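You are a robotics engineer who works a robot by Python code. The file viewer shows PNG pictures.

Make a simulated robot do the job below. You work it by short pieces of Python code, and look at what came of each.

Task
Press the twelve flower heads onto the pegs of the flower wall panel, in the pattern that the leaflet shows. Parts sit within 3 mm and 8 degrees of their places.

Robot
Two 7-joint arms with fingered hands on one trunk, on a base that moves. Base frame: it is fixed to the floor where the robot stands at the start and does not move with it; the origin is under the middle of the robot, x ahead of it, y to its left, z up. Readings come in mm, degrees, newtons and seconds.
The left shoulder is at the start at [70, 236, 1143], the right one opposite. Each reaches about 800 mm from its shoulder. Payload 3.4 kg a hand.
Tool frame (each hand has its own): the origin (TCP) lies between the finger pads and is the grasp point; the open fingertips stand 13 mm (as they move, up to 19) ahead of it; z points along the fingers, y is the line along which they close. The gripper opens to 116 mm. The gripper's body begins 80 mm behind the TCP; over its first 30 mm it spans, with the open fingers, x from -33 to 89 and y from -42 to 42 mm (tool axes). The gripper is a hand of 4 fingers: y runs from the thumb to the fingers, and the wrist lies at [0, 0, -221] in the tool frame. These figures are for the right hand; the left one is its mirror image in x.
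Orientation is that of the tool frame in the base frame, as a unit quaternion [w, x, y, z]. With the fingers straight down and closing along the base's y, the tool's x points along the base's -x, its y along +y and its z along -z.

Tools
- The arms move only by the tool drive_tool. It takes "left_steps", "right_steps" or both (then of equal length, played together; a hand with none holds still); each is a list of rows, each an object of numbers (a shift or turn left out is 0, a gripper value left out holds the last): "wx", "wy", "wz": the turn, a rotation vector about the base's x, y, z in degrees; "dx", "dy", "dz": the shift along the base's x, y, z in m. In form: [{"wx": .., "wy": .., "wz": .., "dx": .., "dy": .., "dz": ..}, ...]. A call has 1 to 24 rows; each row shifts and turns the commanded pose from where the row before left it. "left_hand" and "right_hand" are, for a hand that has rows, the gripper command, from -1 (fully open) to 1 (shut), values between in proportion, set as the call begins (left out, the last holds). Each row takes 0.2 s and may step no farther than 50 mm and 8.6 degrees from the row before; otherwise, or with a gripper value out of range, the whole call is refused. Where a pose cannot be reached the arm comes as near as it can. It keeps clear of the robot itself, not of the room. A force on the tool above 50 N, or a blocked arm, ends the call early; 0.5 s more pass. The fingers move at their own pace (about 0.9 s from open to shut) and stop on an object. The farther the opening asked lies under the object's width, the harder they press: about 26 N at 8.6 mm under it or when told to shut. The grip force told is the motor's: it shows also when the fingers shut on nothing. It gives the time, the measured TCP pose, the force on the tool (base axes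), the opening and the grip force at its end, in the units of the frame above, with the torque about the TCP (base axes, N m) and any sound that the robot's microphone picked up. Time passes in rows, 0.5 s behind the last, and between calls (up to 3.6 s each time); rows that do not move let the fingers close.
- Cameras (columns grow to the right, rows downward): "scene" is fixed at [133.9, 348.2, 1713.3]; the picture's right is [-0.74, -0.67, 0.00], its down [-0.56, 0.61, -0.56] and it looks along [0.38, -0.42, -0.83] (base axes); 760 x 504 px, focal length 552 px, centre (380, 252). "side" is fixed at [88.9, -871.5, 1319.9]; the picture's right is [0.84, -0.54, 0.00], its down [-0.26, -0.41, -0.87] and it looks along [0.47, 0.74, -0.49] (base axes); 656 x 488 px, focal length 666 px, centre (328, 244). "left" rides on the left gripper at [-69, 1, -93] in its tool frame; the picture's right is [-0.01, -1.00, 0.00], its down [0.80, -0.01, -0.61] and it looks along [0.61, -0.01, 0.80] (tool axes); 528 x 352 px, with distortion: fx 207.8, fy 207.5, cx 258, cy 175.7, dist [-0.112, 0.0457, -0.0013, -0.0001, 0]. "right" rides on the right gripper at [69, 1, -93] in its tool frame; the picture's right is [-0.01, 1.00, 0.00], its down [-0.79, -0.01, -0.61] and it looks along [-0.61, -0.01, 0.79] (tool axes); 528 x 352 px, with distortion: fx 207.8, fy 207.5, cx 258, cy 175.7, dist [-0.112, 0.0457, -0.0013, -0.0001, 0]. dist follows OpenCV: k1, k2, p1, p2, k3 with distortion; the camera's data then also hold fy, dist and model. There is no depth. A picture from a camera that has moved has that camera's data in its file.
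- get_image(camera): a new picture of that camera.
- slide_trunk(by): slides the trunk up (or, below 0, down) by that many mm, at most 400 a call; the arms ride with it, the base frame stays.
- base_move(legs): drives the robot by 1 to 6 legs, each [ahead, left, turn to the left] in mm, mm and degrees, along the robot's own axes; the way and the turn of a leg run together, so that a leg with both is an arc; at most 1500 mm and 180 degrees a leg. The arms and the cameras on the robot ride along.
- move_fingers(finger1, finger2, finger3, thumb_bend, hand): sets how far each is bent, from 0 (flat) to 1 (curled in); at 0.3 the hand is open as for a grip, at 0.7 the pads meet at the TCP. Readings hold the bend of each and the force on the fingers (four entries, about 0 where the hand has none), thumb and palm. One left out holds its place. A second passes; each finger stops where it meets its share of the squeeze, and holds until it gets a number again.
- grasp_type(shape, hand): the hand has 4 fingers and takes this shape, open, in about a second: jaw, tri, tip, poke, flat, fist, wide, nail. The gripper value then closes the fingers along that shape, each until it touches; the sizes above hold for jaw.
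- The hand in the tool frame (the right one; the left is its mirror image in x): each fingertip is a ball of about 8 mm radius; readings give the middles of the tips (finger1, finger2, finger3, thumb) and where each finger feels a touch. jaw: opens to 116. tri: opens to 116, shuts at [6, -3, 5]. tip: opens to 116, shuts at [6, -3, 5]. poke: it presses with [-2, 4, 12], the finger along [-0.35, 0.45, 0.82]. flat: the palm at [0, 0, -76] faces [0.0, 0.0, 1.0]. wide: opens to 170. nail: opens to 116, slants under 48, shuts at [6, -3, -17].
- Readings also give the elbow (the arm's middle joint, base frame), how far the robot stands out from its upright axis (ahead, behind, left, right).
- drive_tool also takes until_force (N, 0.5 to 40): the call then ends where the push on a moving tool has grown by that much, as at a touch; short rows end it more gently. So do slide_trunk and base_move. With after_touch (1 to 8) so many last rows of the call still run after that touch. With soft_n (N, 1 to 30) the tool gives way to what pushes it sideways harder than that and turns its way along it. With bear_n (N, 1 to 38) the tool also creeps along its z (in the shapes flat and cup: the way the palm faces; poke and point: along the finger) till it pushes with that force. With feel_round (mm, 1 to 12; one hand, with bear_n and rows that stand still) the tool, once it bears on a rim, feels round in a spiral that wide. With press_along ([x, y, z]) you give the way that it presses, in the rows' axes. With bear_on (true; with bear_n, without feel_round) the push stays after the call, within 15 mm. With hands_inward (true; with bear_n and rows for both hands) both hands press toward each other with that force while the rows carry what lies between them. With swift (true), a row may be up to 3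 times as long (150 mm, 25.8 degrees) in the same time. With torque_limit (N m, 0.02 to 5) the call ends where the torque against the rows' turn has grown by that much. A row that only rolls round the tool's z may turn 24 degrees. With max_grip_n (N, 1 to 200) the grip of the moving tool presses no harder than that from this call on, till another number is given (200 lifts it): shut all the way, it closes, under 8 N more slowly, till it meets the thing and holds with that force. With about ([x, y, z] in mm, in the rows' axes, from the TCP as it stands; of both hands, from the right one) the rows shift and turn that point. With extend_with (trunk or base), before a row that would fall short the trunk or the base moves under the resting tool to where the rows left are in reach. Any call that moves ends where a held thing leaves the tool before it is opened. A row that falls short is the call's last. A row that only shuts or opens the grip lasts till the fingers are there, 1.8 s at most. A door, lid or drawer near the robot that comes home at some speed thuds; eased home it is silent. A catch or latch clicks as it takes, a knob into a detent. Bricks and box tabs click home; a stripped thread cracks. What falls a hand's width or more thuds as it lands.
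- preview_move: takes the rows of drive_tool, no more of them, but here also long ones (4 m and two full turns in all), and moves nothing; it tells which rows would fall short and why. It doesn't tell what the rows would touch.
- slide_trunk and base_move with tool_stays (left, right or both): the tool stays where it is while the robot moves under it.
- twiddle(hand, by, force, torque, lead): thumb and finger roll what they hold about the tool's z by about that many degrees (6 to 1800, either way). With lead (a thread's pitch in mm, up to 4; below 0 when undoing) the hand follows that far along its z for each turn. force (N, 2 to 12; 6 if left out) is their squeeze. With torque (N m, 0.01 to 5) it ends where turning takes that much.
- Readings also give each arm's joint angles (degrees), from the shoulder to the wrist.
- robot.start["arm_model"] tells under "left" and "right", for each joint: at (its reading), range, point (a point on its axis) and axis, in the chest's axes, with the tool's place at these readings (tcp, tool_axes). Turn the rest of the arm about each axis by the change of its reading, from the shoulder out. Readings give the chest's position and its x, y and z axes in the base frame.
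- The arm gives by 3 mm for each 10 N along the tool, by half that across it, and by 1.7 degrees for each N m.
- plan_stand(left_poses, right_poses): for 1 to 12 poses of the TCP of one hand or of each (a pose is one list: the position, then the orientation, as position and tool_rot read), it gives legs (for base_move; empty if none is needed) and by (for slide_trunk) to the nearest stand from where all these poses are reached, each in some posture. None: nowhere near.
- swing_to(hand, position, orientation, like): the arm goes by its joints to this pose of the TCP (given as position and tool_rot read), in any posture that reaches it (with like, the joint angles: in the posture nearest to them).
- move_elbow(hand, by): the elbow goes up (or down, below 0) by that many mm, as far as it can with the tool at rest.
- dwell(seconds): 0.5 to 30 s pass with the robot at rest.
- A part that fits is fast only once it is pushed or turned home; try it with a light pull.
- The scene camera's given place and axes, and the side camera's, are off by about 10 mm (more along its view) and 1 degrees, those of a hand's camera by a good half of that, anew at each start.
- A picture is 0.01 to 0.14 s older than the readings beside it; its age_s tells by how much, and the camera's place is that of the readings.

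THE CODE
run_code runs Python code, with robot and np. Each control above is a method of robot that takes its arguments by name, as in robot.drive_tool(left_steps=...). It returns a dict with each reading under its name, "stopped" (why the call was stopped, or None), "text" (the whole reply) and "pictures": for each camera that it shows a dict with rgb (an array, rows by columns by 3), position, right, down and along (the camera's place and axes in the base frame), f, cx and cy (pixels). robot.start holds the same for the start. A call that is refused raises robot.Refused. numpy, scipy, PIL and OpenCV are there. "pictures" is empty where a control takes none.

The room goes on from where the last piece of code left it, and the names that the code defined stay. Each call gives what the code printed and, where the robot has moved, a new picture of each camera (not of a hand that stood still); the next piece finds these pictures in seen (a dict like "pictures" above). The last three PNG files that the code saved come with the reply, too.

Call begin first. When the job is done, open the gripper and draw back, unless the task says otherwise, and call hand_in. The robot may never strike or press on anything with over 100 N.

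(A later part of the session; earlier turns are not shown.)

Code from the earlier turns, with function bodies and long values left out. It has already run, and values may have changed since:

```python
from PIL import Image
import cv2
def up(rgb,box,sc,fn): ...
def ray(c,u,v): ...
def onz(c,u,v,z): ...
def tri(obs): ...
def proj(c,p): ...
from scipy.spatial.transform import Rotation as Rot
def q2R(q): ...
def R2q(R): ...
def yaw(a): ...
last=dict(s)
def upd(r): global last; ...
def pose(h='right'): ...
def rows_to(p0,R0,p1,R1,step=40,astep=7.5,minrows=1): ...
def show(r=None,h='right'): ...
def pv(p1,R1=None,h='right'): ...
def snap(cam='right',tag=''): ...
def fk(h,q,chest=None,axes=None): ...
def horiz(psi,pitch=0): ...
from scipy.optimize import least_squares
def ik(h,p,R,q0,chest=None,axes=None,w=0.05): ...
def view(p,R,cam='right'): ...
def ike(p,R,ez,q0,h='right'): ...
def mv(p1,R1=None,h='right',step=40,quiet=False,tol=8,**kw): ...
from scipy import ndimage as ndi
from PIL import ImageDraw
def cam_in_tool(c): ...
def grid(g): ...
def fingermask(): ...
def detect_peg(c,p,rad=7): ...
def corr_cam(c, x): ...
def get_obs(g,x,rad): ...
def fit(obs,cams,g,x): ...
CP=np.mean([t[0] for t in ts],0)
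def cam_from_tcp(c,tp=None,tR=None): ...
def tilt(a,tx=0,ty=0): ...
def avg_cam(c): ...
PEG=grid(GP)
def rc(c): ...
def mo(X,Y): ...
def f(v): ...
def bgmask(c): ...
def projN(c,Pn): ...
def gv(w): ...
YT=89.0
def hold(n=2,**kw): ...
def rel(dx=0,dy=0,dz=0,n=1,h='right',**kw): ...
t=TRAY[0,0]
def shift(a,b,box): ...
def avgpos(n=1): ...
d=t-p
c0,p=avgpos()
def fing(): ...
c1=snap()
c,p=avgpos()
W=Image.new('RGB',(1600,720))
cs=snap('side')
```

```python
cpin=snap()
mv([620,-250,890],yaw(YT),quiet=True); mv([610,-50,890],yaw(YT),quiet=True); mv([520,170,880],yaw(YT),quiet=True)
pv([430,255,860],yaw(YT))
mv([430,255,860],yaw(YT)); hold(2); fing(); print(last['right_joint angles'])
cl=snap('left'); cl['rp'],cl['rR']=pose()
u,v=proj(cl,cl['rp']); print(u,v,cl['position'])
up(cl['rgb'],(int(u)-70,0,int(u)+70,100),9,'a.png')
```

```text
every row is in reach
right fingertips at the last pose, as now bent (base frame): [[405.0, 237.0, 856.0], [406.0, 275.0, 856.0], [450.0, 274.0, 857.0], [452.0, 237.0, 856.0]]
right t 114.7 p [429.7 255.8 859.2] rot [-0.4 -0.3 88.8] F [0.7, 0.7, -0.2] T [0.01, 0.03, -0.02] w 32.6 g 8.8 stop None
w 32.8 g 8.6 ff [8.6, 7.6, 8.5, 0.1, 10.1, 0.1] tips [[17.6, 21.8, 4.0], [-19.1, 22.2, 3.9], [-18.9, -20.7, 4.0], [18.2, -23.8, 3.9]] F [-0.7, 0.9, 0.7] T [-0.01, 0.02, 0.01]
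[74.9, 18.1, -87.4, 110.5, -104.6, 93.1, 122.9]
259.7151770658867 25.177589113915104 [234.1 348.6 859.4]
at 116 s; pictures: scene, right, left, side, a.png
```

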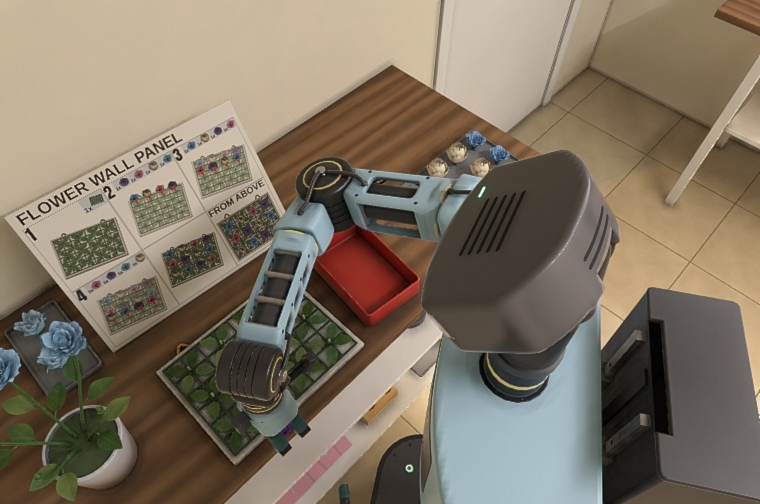

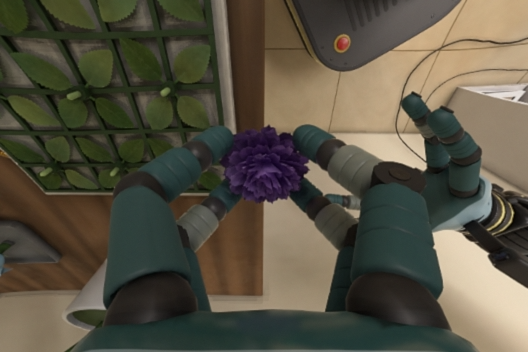

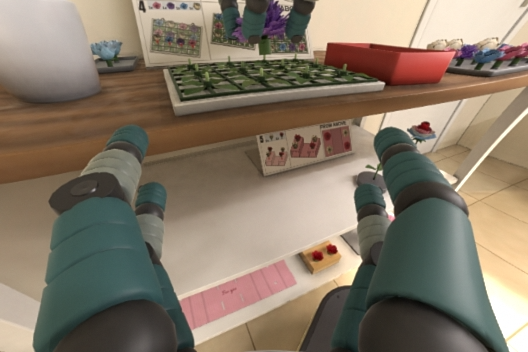

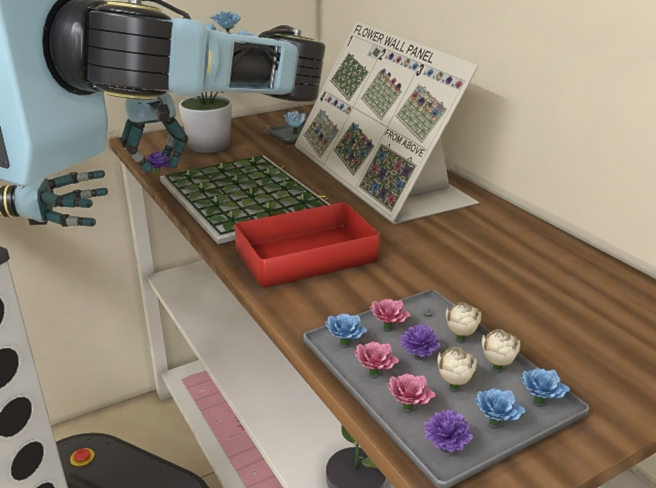

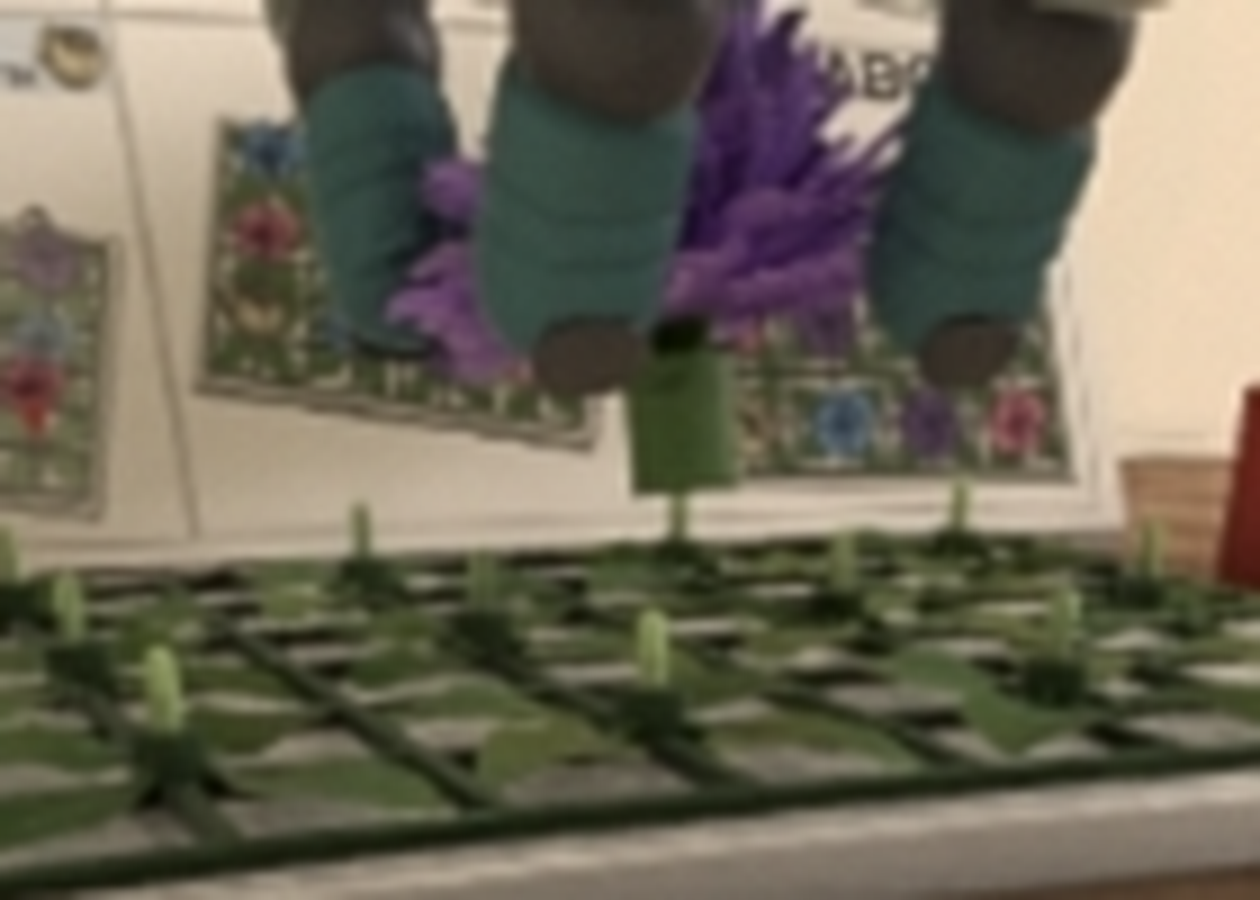

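```python
mv([440,250,885],yaw(YT),quiet=True)
mv([352,292,800],horiz(-25,12),'left')
mv([415,262,885],yaw(YT))
ins=[]
def lsnap():
    cr,p=avgpos(); cl=snap('left'); cl['rp']=p; cl['rR']=pose()[1]; cl['tips']=np.array(last['right_fingertips']); return cl
for a in (YT,YT+66,YT+156):
    mv([415,262,885],yaw(a),quiet=True); hold(2); ins.append(lsnap()); show()
W=Image.new('RGB',(1680,700))
for i,cl in enumerate(ins):
    u,v=proj(cl,cl['rp']); print(u,v)
    W.paste(Image.fromarray(cl['rgb']).crop((int(u)-40,0,int(u)+40,100)).resize((560,700),Image.LANCZOS),(560*i,0))
W.save('a.png')
```

```text
left t 118.5 p [354.2 291.3 800.1] rot [ -22.  -100.2  -17.8] F [-1.0, -0.5, 0.6] T [0.01, 0.02, 0.01] w 116.2 g 0.0 stop None
right t 119.4 p [415.5 261.8 883.2] rot [-0.1  0.  88.7] F [-0.1, -0.8, 0.1] T [-0.01, 0.01, -0.01] w 31.9 g 8.8 stop None
right t 121.3 p [414.9 263.6 885.1] rot [ 0.   0.  88.7] F [0.6, 0.4, 1.2] T [0.0, 0.0, 0.01] w 31.9 g 9.3 stop None
right t 126.6 p [413.5 260.4 886.4] rot [ -0.   -0.  155.2] F [-0.7, 0.0, 0.5] T [0.01, 0.01, -0.03] w 32.2 g 12.4 stop None
right t 130.7 p [414.8 261.3 885.3] rot [   0.1   -0.4 -114.7] F [0.1, 0.6, 0.0] T [0.01, -0.01, 0.0] w 32.5 g 12.1 stop None
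258.22941736205024 23.382521014126354
261.319338460941 22.17625356758336
259.74357997839263 22.947266104091113
at 131 s; pictures: scene, right, left, side, a.png
```

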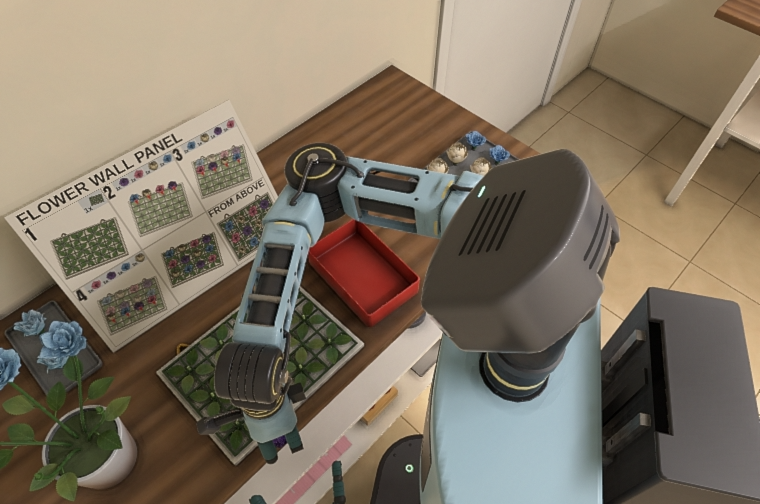

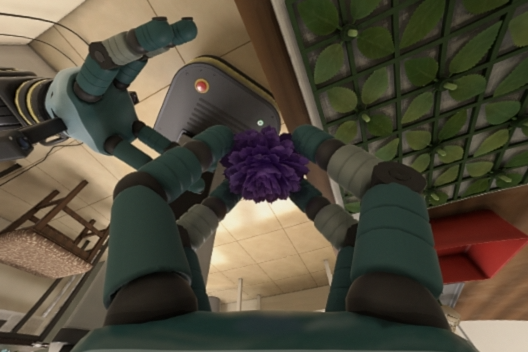

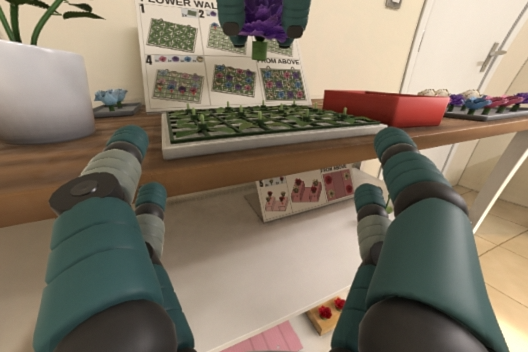

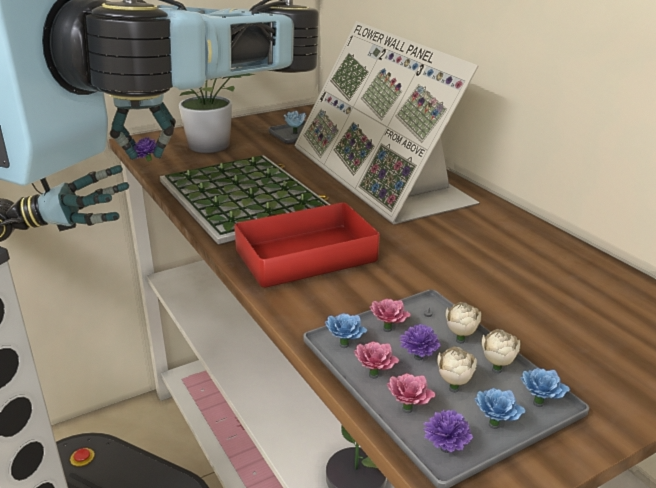

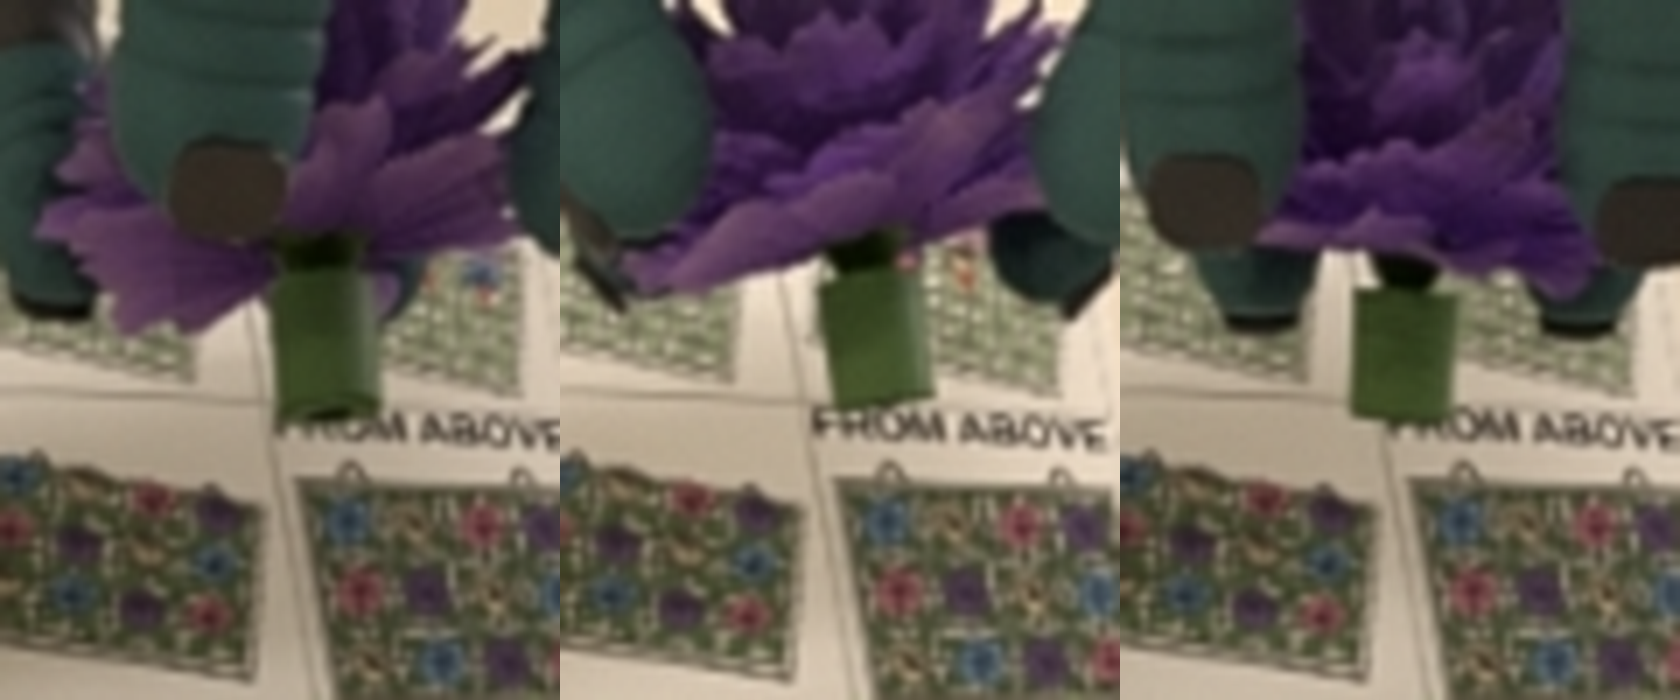

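```python
INS=np.array([388,212,885.])
mv(INS,yaw(225),quiet=True)
ins=[]
for a in (315,225,135,55):
    if a==135: pass
    p0,R0=pose(); rows=rows_to(p0,R0,INS,yaw(a),astep=8)
    t=robot.preview_move(right_steps=rows)['text']
    if not t.startswith('every'): print(a,t); continue
    mv(INS,yaw(a),quiet=True); hold(2); ins.append(lsnap()); show(); print(last['right_joint angles'])
W=Image.new('RGB',(1600,600))
for i,cl in enumerate(ins):
    u,v=proj(cl,cl['rp']); print(u,v)
    W.paste(Image.fromarray(cl['rgb']).crop((int(u)-33,0,int(u)+33,100)).resize((396,600),Image.LANCZOS),(400*i,0))
W.save('a.png')
up(cl['rgb'],(150,85,400,160),6,'b.png')
```

```text
right t 136.2 p [387.8 212.4 884.5] rot [  0.2   0.1 -44.9] F [0.5, 0.0, 0.7] T [-0.03, -0.03, -0.02] w 33.2 g 8.4 stop None
[85.7, 21.3, -93.6, 124.8, -96.6, 87.8, -91.1]
right t 140.5 p [386.5 213.1 883.9] rot [  -0.3   -0.4 -134.8] F [1.2, -0.7, -0.4] T [0.0, 0.01, -0.01] w 32.8 g 8.4 stop None
[82.1, 20.8, -91.4, 124.0, -98.4, 90.8, -1.8]
right t 144.8 p [388.7 211.2 887.4] rot [ -0.4  -0.3 135.1] F [0.1, 0.7, -0.6] T [0.0, -0.05, -0.04] w 32.4 g 8.5 stop None
[77.0, 21.4, -87.4, 124.8, -101.6, 95.3, 87.6]
right t 148.7 p [387.6 211.7 883.4] rot [ 0.4  0.4 55. ] F [0.1, -0.4, 0.8] T [-0.01, 0.02, -0.01] w 33.5 g 8.5 stop None
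[71.8, 21.1, -83.6, 124.4, -104.0, 98.7, 166.4]
340.0021115821342 24.79987319316666
341.0213679752267 25.32658846848682
341.78269038537826 21.18000961135121
340.589697087922 27.02410950814928
at 149 s; pictures: scene, right, side, a.png, b.png
```

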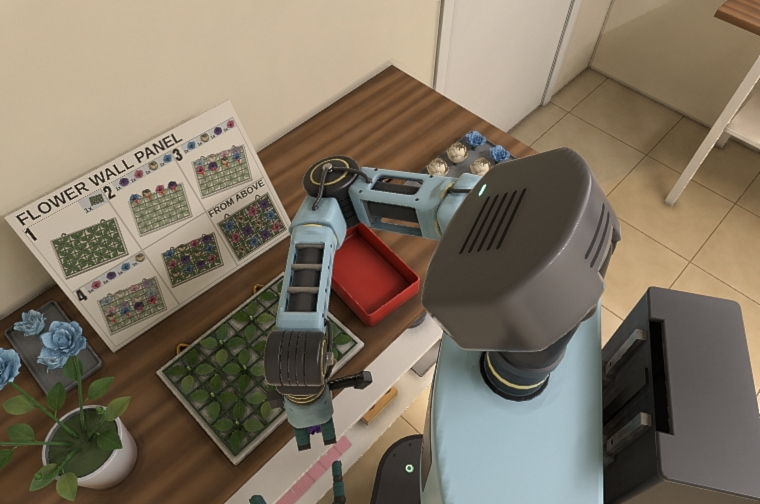

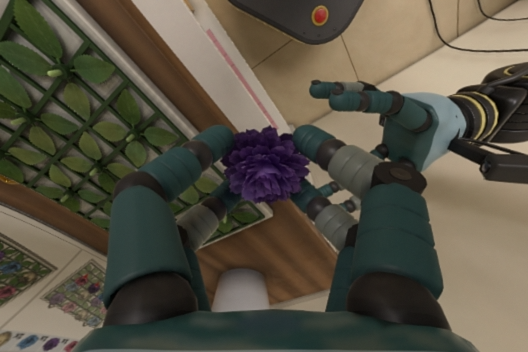

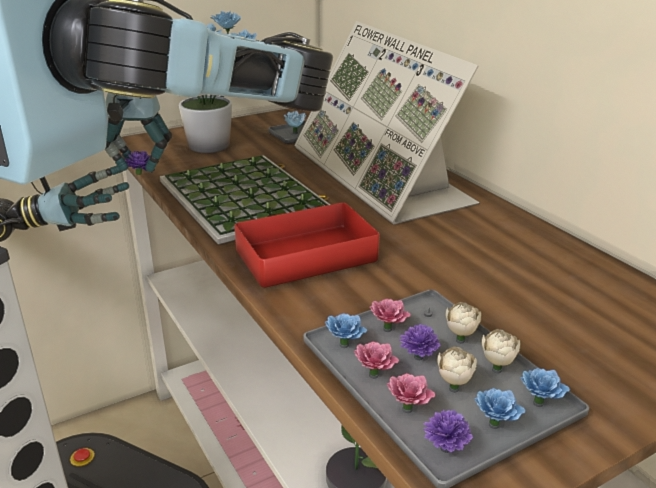

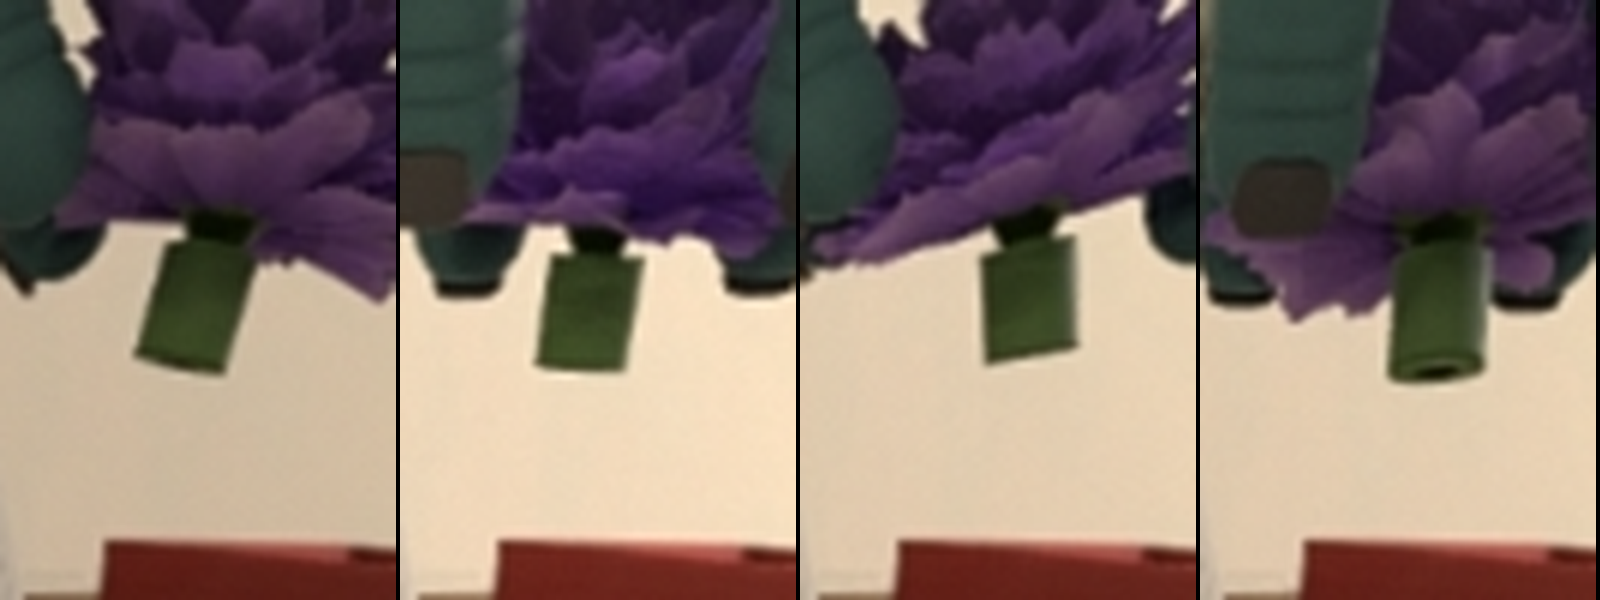

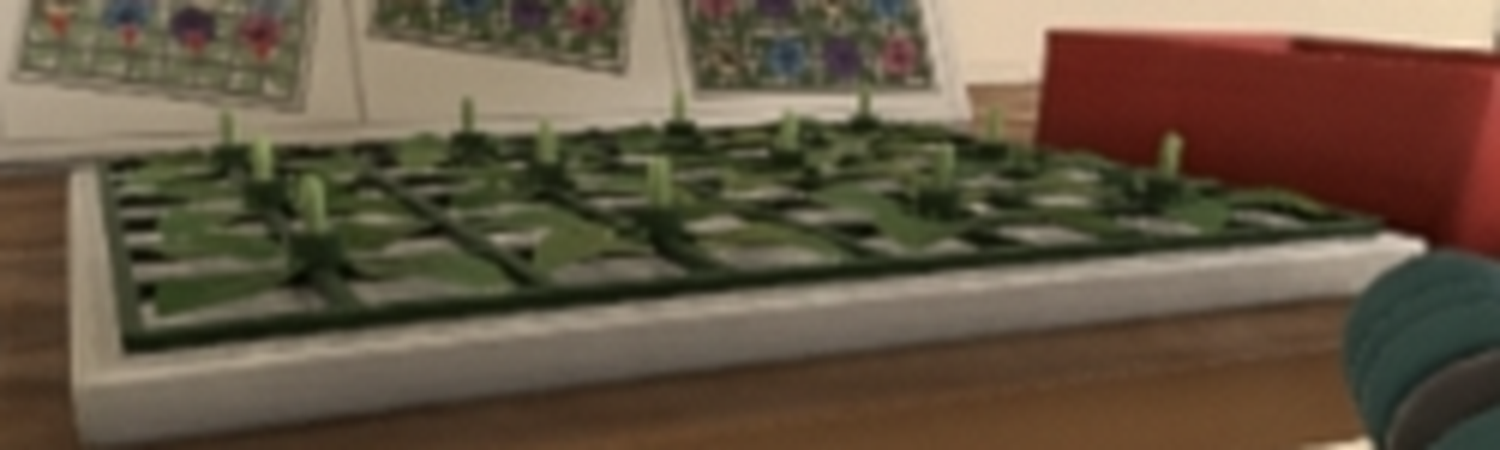

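```python
pegpx={(0,0):(226,127),(1,0):(262,158),(2,0):(314,203),(0,1):(467,113),(1,1):(547,141),(2,1):(659,182),(0,2):(679,106),(1,2):(791,130),(2,2):(946,165),(0,3):(865,100),(1,3):(995,123),(2,3):(1172,155)}
pegpx={k:np.array([150+v[0]/6-0.5,85+v[1]/6-0.5]) for k,v in pegpx.items()}
Lref=ins[-1]
def gray(c): return cv2.cvtColor(c['rgb'],cv2.COLOR_RGB2GRAY).astype('f')
def ecc(a,b,box,init=(0,0)):
    A=gray(a)[box[1]:box[3],box[0]:box[2]];B=gray(b)[box[1]:box[3],box[0]:box[2]]
    w=np.eye(2,3,dtype='f'); w[:,2]=init
    cc,w=cv2.findTransformECC(A,B,w,cv2.MOTION_TRANSLATION,(3,100,1e-5),None,3); return w[:,2].astype(float),cc
for c in ins: print(c['position'],[np.round(ecc(Lref,c,b)[0],2).tolist() for b in [(150,128,330,165),(135,20,260,100),(400,30,520,85)]])
def rays(c,uv):
    K=np.array([[c['f'],0,c['cx']],[0,c['fy'],c['cy']],[0,0,1]])
    p=cv2.undistortPointsIter(np.array(uv,float).reshape(-1,1,2),K,np.array(c['dist']),None,None,(3,50,1e-9))[:,0]
    d=c['along']+p[:,:1]*c['right']+p[:,1:]*c['down']; return d/np.linalg.norm(d,axis=1,keepdims=True)
def stem_contour(c,uv0,half=22):
    u0,v0=int(uv0[0]),int(uv0[1]); x0,y0=u0-half,max(0,v0-half-8)
    im=c['rgb'][y0:v0+half,x0:u0+half].astype('f'); S=4
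    big=cv2.resize(cv2.GaussianBlur(im,(0,0),0.5),None,fx=S,fy=S,interpolation=cv2.INTER_CUBIC)
    R,G,B=big[...,0],big[...,1],big[...,2]
    green=(G>R*1.1)&(G>B*1.35)&(G>35)
    green=ndi.binary_opening(green,iterations=4); lab,n=ndi.label(green)
    green=lab==(1+np.argmax(ndi.sum(green,lab,range(1,n+1))))
    wall=np.percentile(R,85); th=(wall+np.median(R[green]))/2
    cs,_=cv2.findContours((R<th).astype('uint8'),cv2.RETR_LIST,cv2.CHAIN_APPROX_NONE)
    pts=np.concatenate([k[:,0] for k in cs])
    dist=ndi.distance_transform_edt(~green)
    other=(R<th*0.8)&~ndi.binary_dilation(green,iterations=7); do=ndi.distance_transform_edt(~other)
    ok=(dist[pts[:,1],pts[:,0]]<7)&(do[pts[:,1],pts[:,0]]>8)
    pts=pts[ok][::2]
    return np.c_[x0+(pts[:,0]+0.5)/S-0.5,y0+(pts[:,1]+0.5)/S-0.5]
def stem_axis(v): 
    a=np.array([np.tan(np.radians(v[3])),np.tan(np.radians(v[4])),1.]); return a/np.linalg.norm(a)   # points down the stem, tool frame
def stem_res(c,d,v,r,L):
    b=c['rp']+c['rR'].apply(v[:3]); a=-c['rR'].apply(stem_axis(v))
    t0=(b+a*L/2-c['position'])@d.T
    t=t0[:,None]+np.linspace(-9,9,91)[None]
    Pp=c['position']+d[:,None,:]*t[...,None]-b
    h=Pp@a; rad=np.linalg.norm(Pp-h[...,None]*a,axis=2)
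    dr=rad-r; dh=np.abs(h-L/2)-L/2
    sd=np.minimum(np.maximum(dr,dh),0)+np.hypot(np.maximum(dr,0),np.maximum(dh,0))
    return sd.min(1)
for c in ins: c['pts']=stem_contour(c,proj(c,c['rp']-[0,0,27]))
def Lcam(c,xl):
    d=dict(c)
    for k in ('position','right','down','along'): d[k]=Lbase[k]
    return corr_cam(d,xl)
Lbase={k:np.mean([c[k] for c in ins],0) for k in ('position','right','down','along')}
def f(w):
    xl=w[:6]; v=w[6:11]; out=[xl[:3]/4*0.5,xl[3:]/0.6*0.5]
    c=Lcam(Lref,xl); out+=[(proj(c,PEG[k])-uv)*1.5 for k,uv in pegpx.items()]
    for c in ins:
        c=Lcam(c,xl); out.append(stem_res(c,rays(c,c['pts']),v,w[11],w[12])*0.5)
    return np.concatenate(out)
r=least_squares(f,np.r_[np.zeros(6),0,3,27,0,8,4.8,13],loss='soft_l1',f_scale=0.5,diff_step=None,x_scale=1)
print(np.round(r.x,2).tolist()); print(r.fun[6:30]/1.5, np.std(r.fun[30:])*2)
XL=r.x[:6]; SR,SL=r.x[11:13]
def draw_stem(ins,v,fn='a.png'):
    W=Image.new('RGB',(400*len(ins),500))
    for i,c in enumerate(ins):
        cc=Lcam(c,XL); b=c['rp']+c['rR'].apply(v[:3]); a=-c['rR'].apply(stem_axis(v)); u,vv=proj(cc,b); x0,y0=int(u)-25,int(vv)-45
        im=Image.fromarray(c['rgb']).crop((x0,y0,x0+50,y0+62)).resize((400,496),Image.LANCZOS); D=ImageDraw.Draw(im)
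        e1=np.cross(a,[1,0,0]);e1/=np.linalg.norm(e1);e2=np.cross(a,e1)
        P2=lambda p:tuple((proj(cc,p)-[x0,y0]+0.5)*8)
        for h in (0,SL): D.line([P2(b+a*h+SR*(e1*np.cos(t)+e2*np.sin(t))) for t in np.linspace(0,2*np.pi,30)],fill=(255,0,0))
        D.line([P2(b),P2(b+a*35)],fill=(255,255,0))
        for p in c['pts']: q=(p-[x0,y0]+0.5)*8; D.ellipse([q[0]-1,q[1]-1,q[0]+1,q[1]+1],fill=(0,0,255))
        W.paste(im,(400*i,0))
    W.save(fn)
draw_stem(ins,r.x[6:11])
```

```text
[258.6 335.5 847.9] [[0.02, 0.02], [-0.11, -0.2], [-0.02, 0.05]]
[258.6 335.5 847.9] [[0.03, 0.01], [-0.07, -0.18], [-0.02, 0.01]]
[258.6 335.5 847.9] [[-0.02, 0.02], [-0.06, -0.11], [0.01, 0.01]]
[258.6 335.5 847.9] [[0.0, -0.0], [-0.0, 0.0], [-0.0, -0.0]]
[-1.38, -0.83, 6.93, 0.27, -0.06, 0.15, 2.38, 2.34, 24.9, -2.04, 6.37, 5.1, 10.51]
[ 0.4 -0.  -0.1 -0.1 -0.2  0.2  0.2  0.2 -0.2 -0.   0.2 -0.3  0.2 -0.1
 -0.3 -0.  -0.5  0.   0.1  0.   0.  -0.  -0.2  0.1] 0.25395669381168456
at 149 s; pictures: a.png
```

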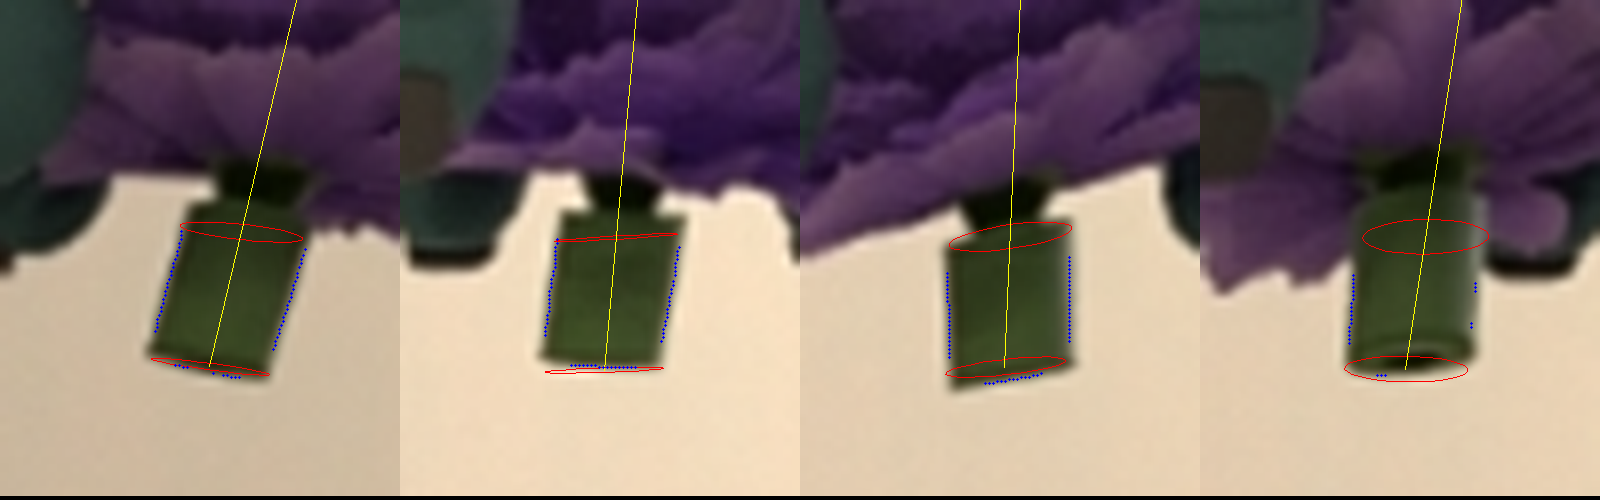

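```python
SL=13.0
def all_contour(c,uv0,half=22):
    u0,v0=int(uv0[0]),int(uv0[1]); x0,y0=u0-half,max(0,v0-half-8)
    im=c['rgb'][y0:v0+half,x0:u0+half].astype('f'); S=4
    R=cv2.resize(cv2.GaussianBlur(im[...,0],(0,0),0.5),None,fx=S,fy=S,interpolation=cv2.INTER_CUBIC)
    th=(np.percentile(R,85)+55)/2
    cs,_=cv2.findContours((R<th).astype('uint8'),cv2.RETR_LIST,cv2.CHAIN_APPROX_NONE)
    pts=np.concatenate([k[:,0] for k in cs])[::2]
    return np.c_[x0+(pts[:,0]+0.5)/S-0.5,y0+(pts[:,1]+0.5)/S-0.5]
def fit_stem(ins,v0=None,verbose=True):
    v=np.array([0,0,26,0,0.]) if v0 is None else np.array(v0,float)
    cams=[Lcam(c,XL) for c in ins]; n=len(ins)
    for c,cc in zip(ins,cams): c['pts']=stem_contour(c,proj(cc,c['rp']-[0,0,v[2]]))
    off=np.zeros(3*n); rr=5.1
    for it in range(3):
        ds=[rays(cc,c['pts']) for c,cc in zip(ins,cams)]
        def f(w):
            out=[w[6:]/0.45*0.6]
            for i,(cc,d) in enumerate(zip(cams,ds)):
                e=dict(cc); e['rp']=cc['rp']+w[6+3*i:9+3*i]
                out.append(stem_res(e,d,w[:5],w[5],SL+4)*2)
            return np.concatenate(out)
        r=least_squares(f,np.r_[v,rr,off],loss='soft_l1',f_scale=0.6); v,rr,off=r.x[:5],r.x[5],r.x[6:]
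        if it==2: break
        for i,(c,cc) in enumerate(zip(ins,cams)):
            e=dict(cc); e['rp']=cc['rp']+off[3*i:3*i+3]
            pts=all_contour(c,proj(cc,c['rp']+c['rR'].apply(v[:3]))); d=rays(cc,pts)
            a=stem_res(e,d,v,rr,SL-2.5); c['pts']=pts[np.abs(a)<0.8]
    if verbose: print('stem',np.round(v,2).tolist(),'r',round(rr,2),'rms',round(float(np.std(r.fun[3*n:])/2),2),'n',[len(c['pts']) for c in ins],'off',off.round(1))
    return v
v=fit_stem(ins); draw_stem(ins,v)
for sub in ([0,1],[1,2],[2,3],[1,2,3]): fit_stem([dict(ins[i]) for i in sub])
```

```text
stem [2.89, 2.77, 24.52, 2.4, 10.25] r 5.11 rms 0.1 n [101, 101, 100, 81] off [-0.3  0.1 -0.3  0.  -0.   0.5 -0.  -0.2 -1.2  0.3  0.2  0.4]
stem [3.03, 2.76, 24.41, 2.51, 10.14] r 5.13 rms 0.1 n [102, 101] off [-0.2  0.  -0.4 -0.  -0.2  0.4]
stem [2.93, 2.87, 24.86, 2.44, 10.29] r 5.09 rms 0.1 n [101, 100] off [-0.1  0.   0.8  0.  -0.1 -0.8]
stem [2.49, 2.97, 24.92, 2.56, 10.24] r 5.08 rms 0.11 n [100, 82] off [ 0.1  0.  -0.8 -0.   0.1  0.8]
stem [2.71, 2.87, 24.31, 2.48, 10.34] r 5.09 rms 0.12 n [101, 100, 82] off [ 0.1  0.2  0.3  0.  -0.1 -1.4  0.1  0.2  0.2]
at 149 s; pictures: a.png
```

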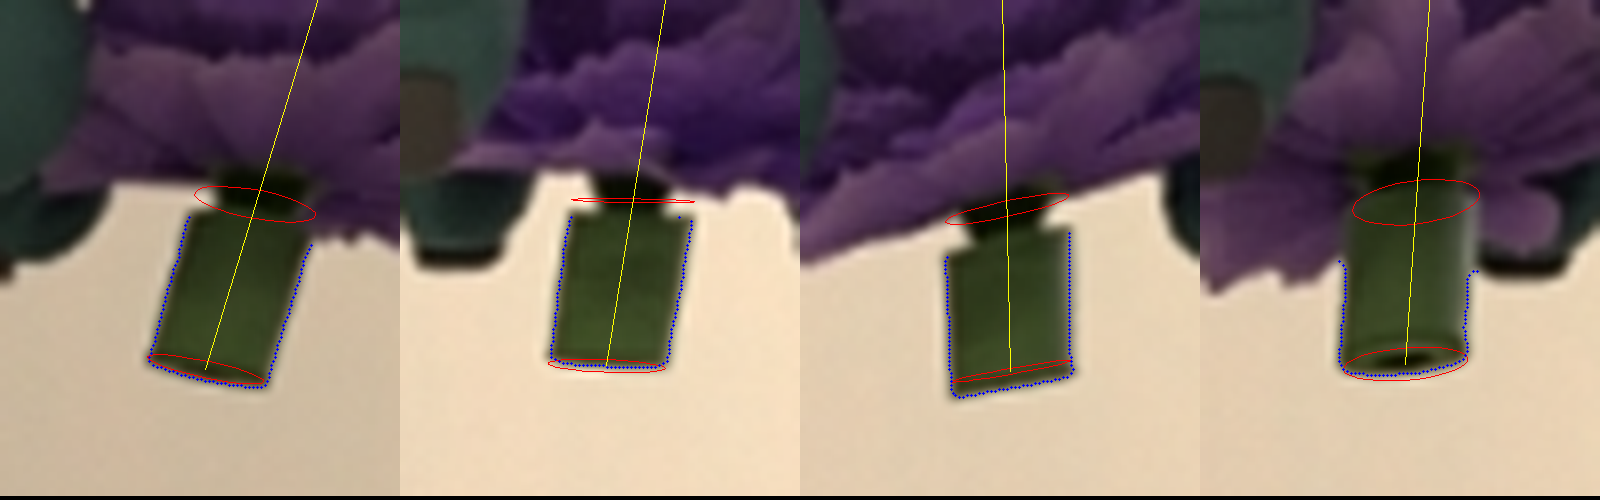

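```python
def upright(v,a=YT):
    R0=yaw(a); d=R0.apply(stem_axis(v)); t=np.array([0,0,-1.]); w=np.cross(d,t); n=np.linalg.norm(w)
    return Rot.from_rotvec(w/n*np.arcsin(n))*R0 if n>1e-6 else R0
def stem_now(v):
    c,p=avgpos(); return c,p+pose()[1].apply(v[:3])
def tcp_for(v,R,pt): return np.array(pt,float)-R.apply(v[:3])
def lzoom(pt,fn='a.png',hw=40,hh=28,sc=12,mark=()):
    c=snap('left'); cc=Lcam(c,XL); u,vv=proj(cc,pt); x0,y0=int(u)-hw,int(vv)-hh
    im=Image.fromarray(c['rgb']).crop((x0,y0,x0+2*hw,y0+2*hh)).resize((2*hw*sc,2*hh*sc),Image.LANCZOS); D=ImageDraw.Draw(im)
    for p in mark:
        q=(proj(cc,p)-[x0,y0]+0.5)*sc; D.ellipse([q[0]-2,q[1]-2,q[0]+2,q[1]+2],fill=(255,0,0))
    if fn: im.save(fn)
    return im
cref=snap()
Rv=upright(v); pg=PEG[0,3]; print(pg,np.degrees((Rv*yaw(YT).inv()).as_rotvec()))
mv([470,170,890],yaw(YT),quiet=True)
mv(tcp_for(v,Rv,[pg[0],pg[1],850]),Rv)
for z in (830,817):
    c,sp=stem_now(v); d=np.array([pg[0],pg[1],z])-sp; rel(*d,n=2)
c,sp=stem_now(v); print(sp,sp-pg); fing(); print(ecc(cref,c,(228,135,300,195)))
lzoom(pg+[0,0,10],mark=[pg,sp])
cs=snap('side'); up(cs['rgb'],(260,140,350,220),10,'b.png')
```

```text
[635.8  79.9 806.6] [  2.2 -10.3   0. ]
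right t 153.0 p [633.4  81.  873.9] rot [-6.4 -9.9 89.1] F [1.0, -0.4, 1.1] T [-0.02, 0.02, 0.0] w 32.1 g 8.8 stop None
[635.3  78.  817.6] [-0.5 -1.9 11. ]
w 32.1 g 9.0 ff [7.6, 6.6, 7.9, 0.0, 9.5, 0.0] tips [[17.6, 21.8, 4.0], [-19.1, 22.3, 3.7], [-18.9, -20.7, 4.0], [17.8, -23.9, 4.0]] F [0.2, 0.8, 0.9] T [-0.02, 0.0, 0.0]
(array([-0.5,  0.7]), 0.7569582962868555)
at 155 s; pictures: scene, right, side, a.png, b.png
```

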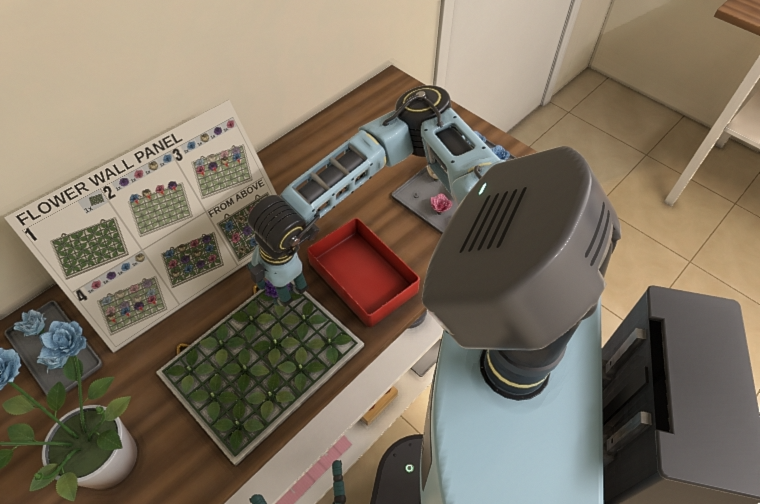

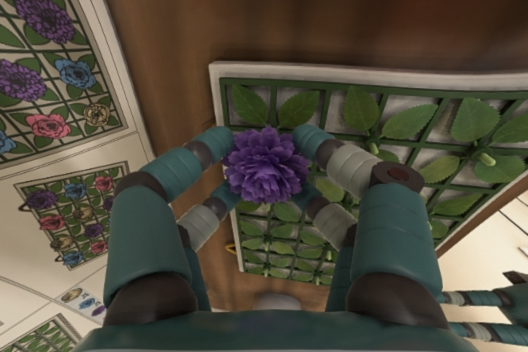

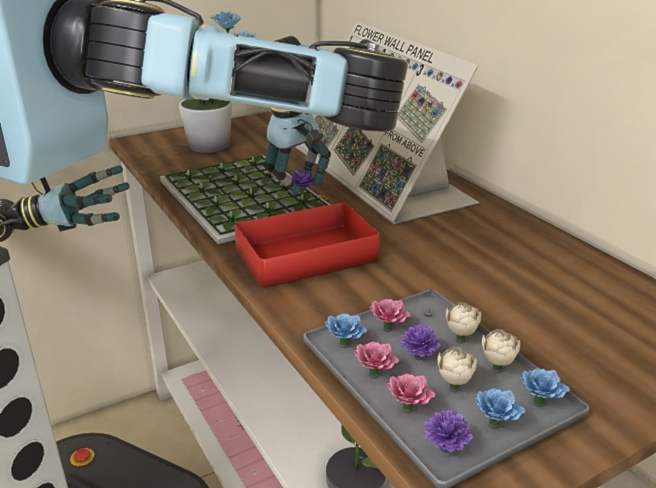

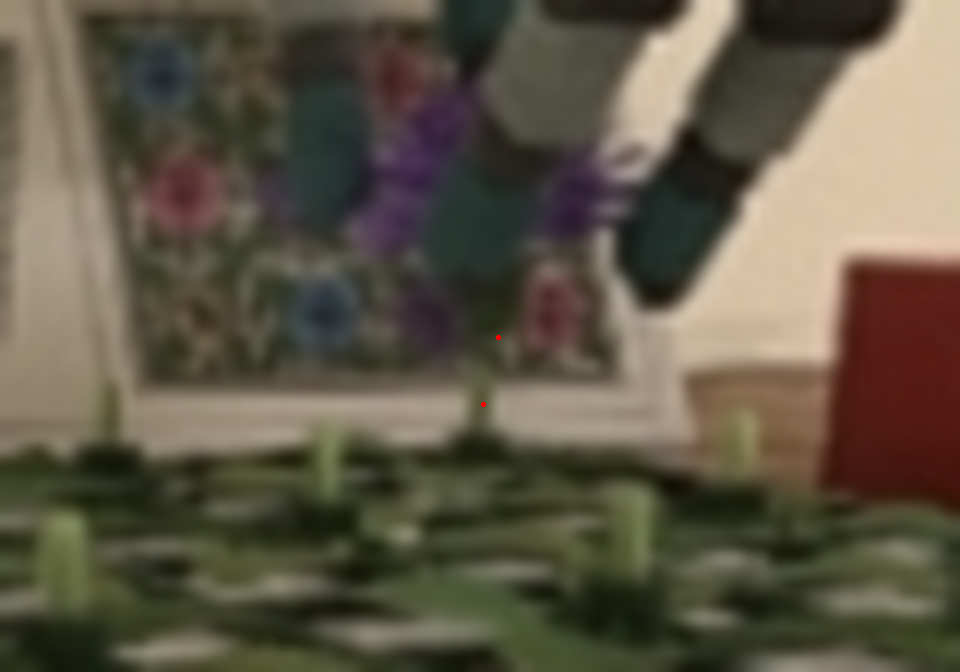

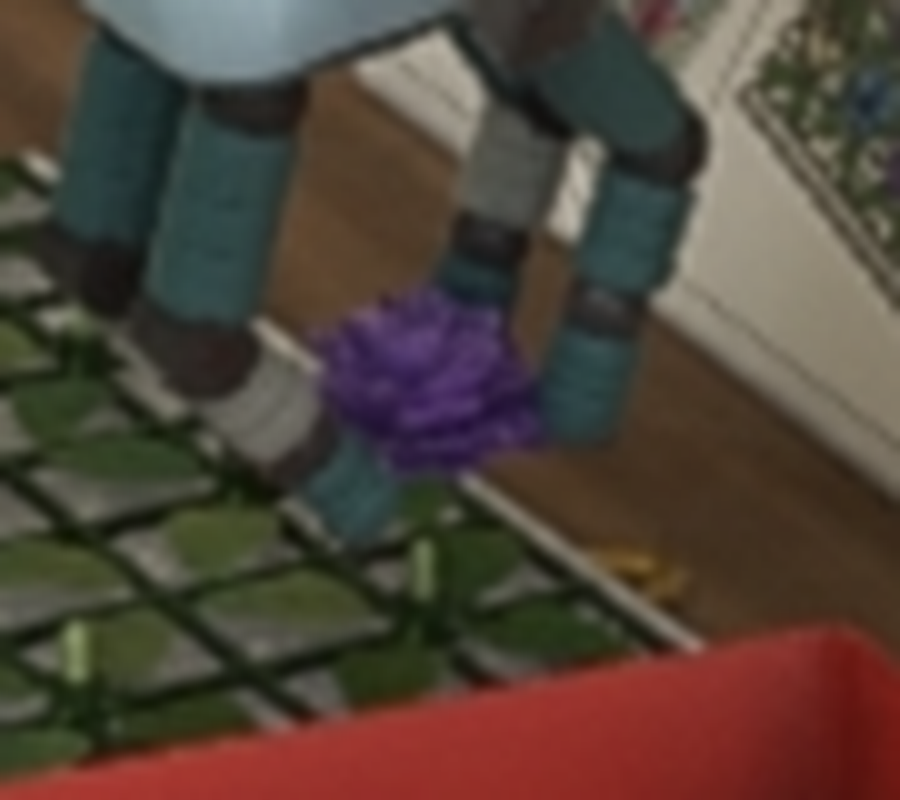

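```python
d=pg-sp; rel(d[0],d[1],-2); c,sp=stem_now(v); print(sp-pg,sp[2])
d=pg-sp
rel(d[0]*0.5,d[1]*0.5,0); c,sp=stem_now(v); print(sp-pg,sp[2])
rel(0,0,-12,n=8,until_force=2.5); show(); fing(); c,sp=stem_now(v); print(sp-pg,sp[2]); print(last['text'][-400:])
lzoom(pg+[0,0,10],mark=[pg,sp])
cs=snap('side'); up(cs['rgb'],(260,140,350,220),10,'b.png')
```

```text
[0.2 1.4 9.1] 815.7148984296709
[0.2 1.5 9.2] 815.8086137791312
right t 158.5 p [636.2  83.2 835. ] rot [-6.4 -9.8 88.8] F [0.6, 0.3, 0.1] T [0.0, 0.0, 0.01] w 31.9 g 10.5 stop stopped in row 6 (right hand): the force on the tool changed by as much as was asked; the commanded pose now lies on the row's line, as far along as the tool got
w 31.9 g 10.5 ff [8.5, 8.3, 8.9, 0.1, 11.2, 0.0] tips [[17.6, 21.8, 4.0], [-19.1, 22.3, 3.7], [-19.0, -19.8, 3.2], [18.3, -24.3, 4.3]] F [0.6, 0.3, 0.1] T [0.0, 0.0, 0.01]
[1.1 1.4 3.8] 810.4086137791312
 (down, up): [-652.0, 288.0]
robot x, y, heading: [125.7, 73.4, 30.2]
stands out: [500.0, 263.0, 517.0, 531.0]
chest position: [134.0, 70.9, 1145.5]
chest axes: [[0.8646, 0.5025, -0.0016], [-0.5025, 0.8646, 0.0001], [0.0015, 0.0007, 1.0]]
stopped in row 6 (right hand): the force on the tool changed by as much as was asked; the commanded pose now lies on the row's line, as far along as the tool got
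at 159 s; pictures: scene, right, side, a.png, b.png
```

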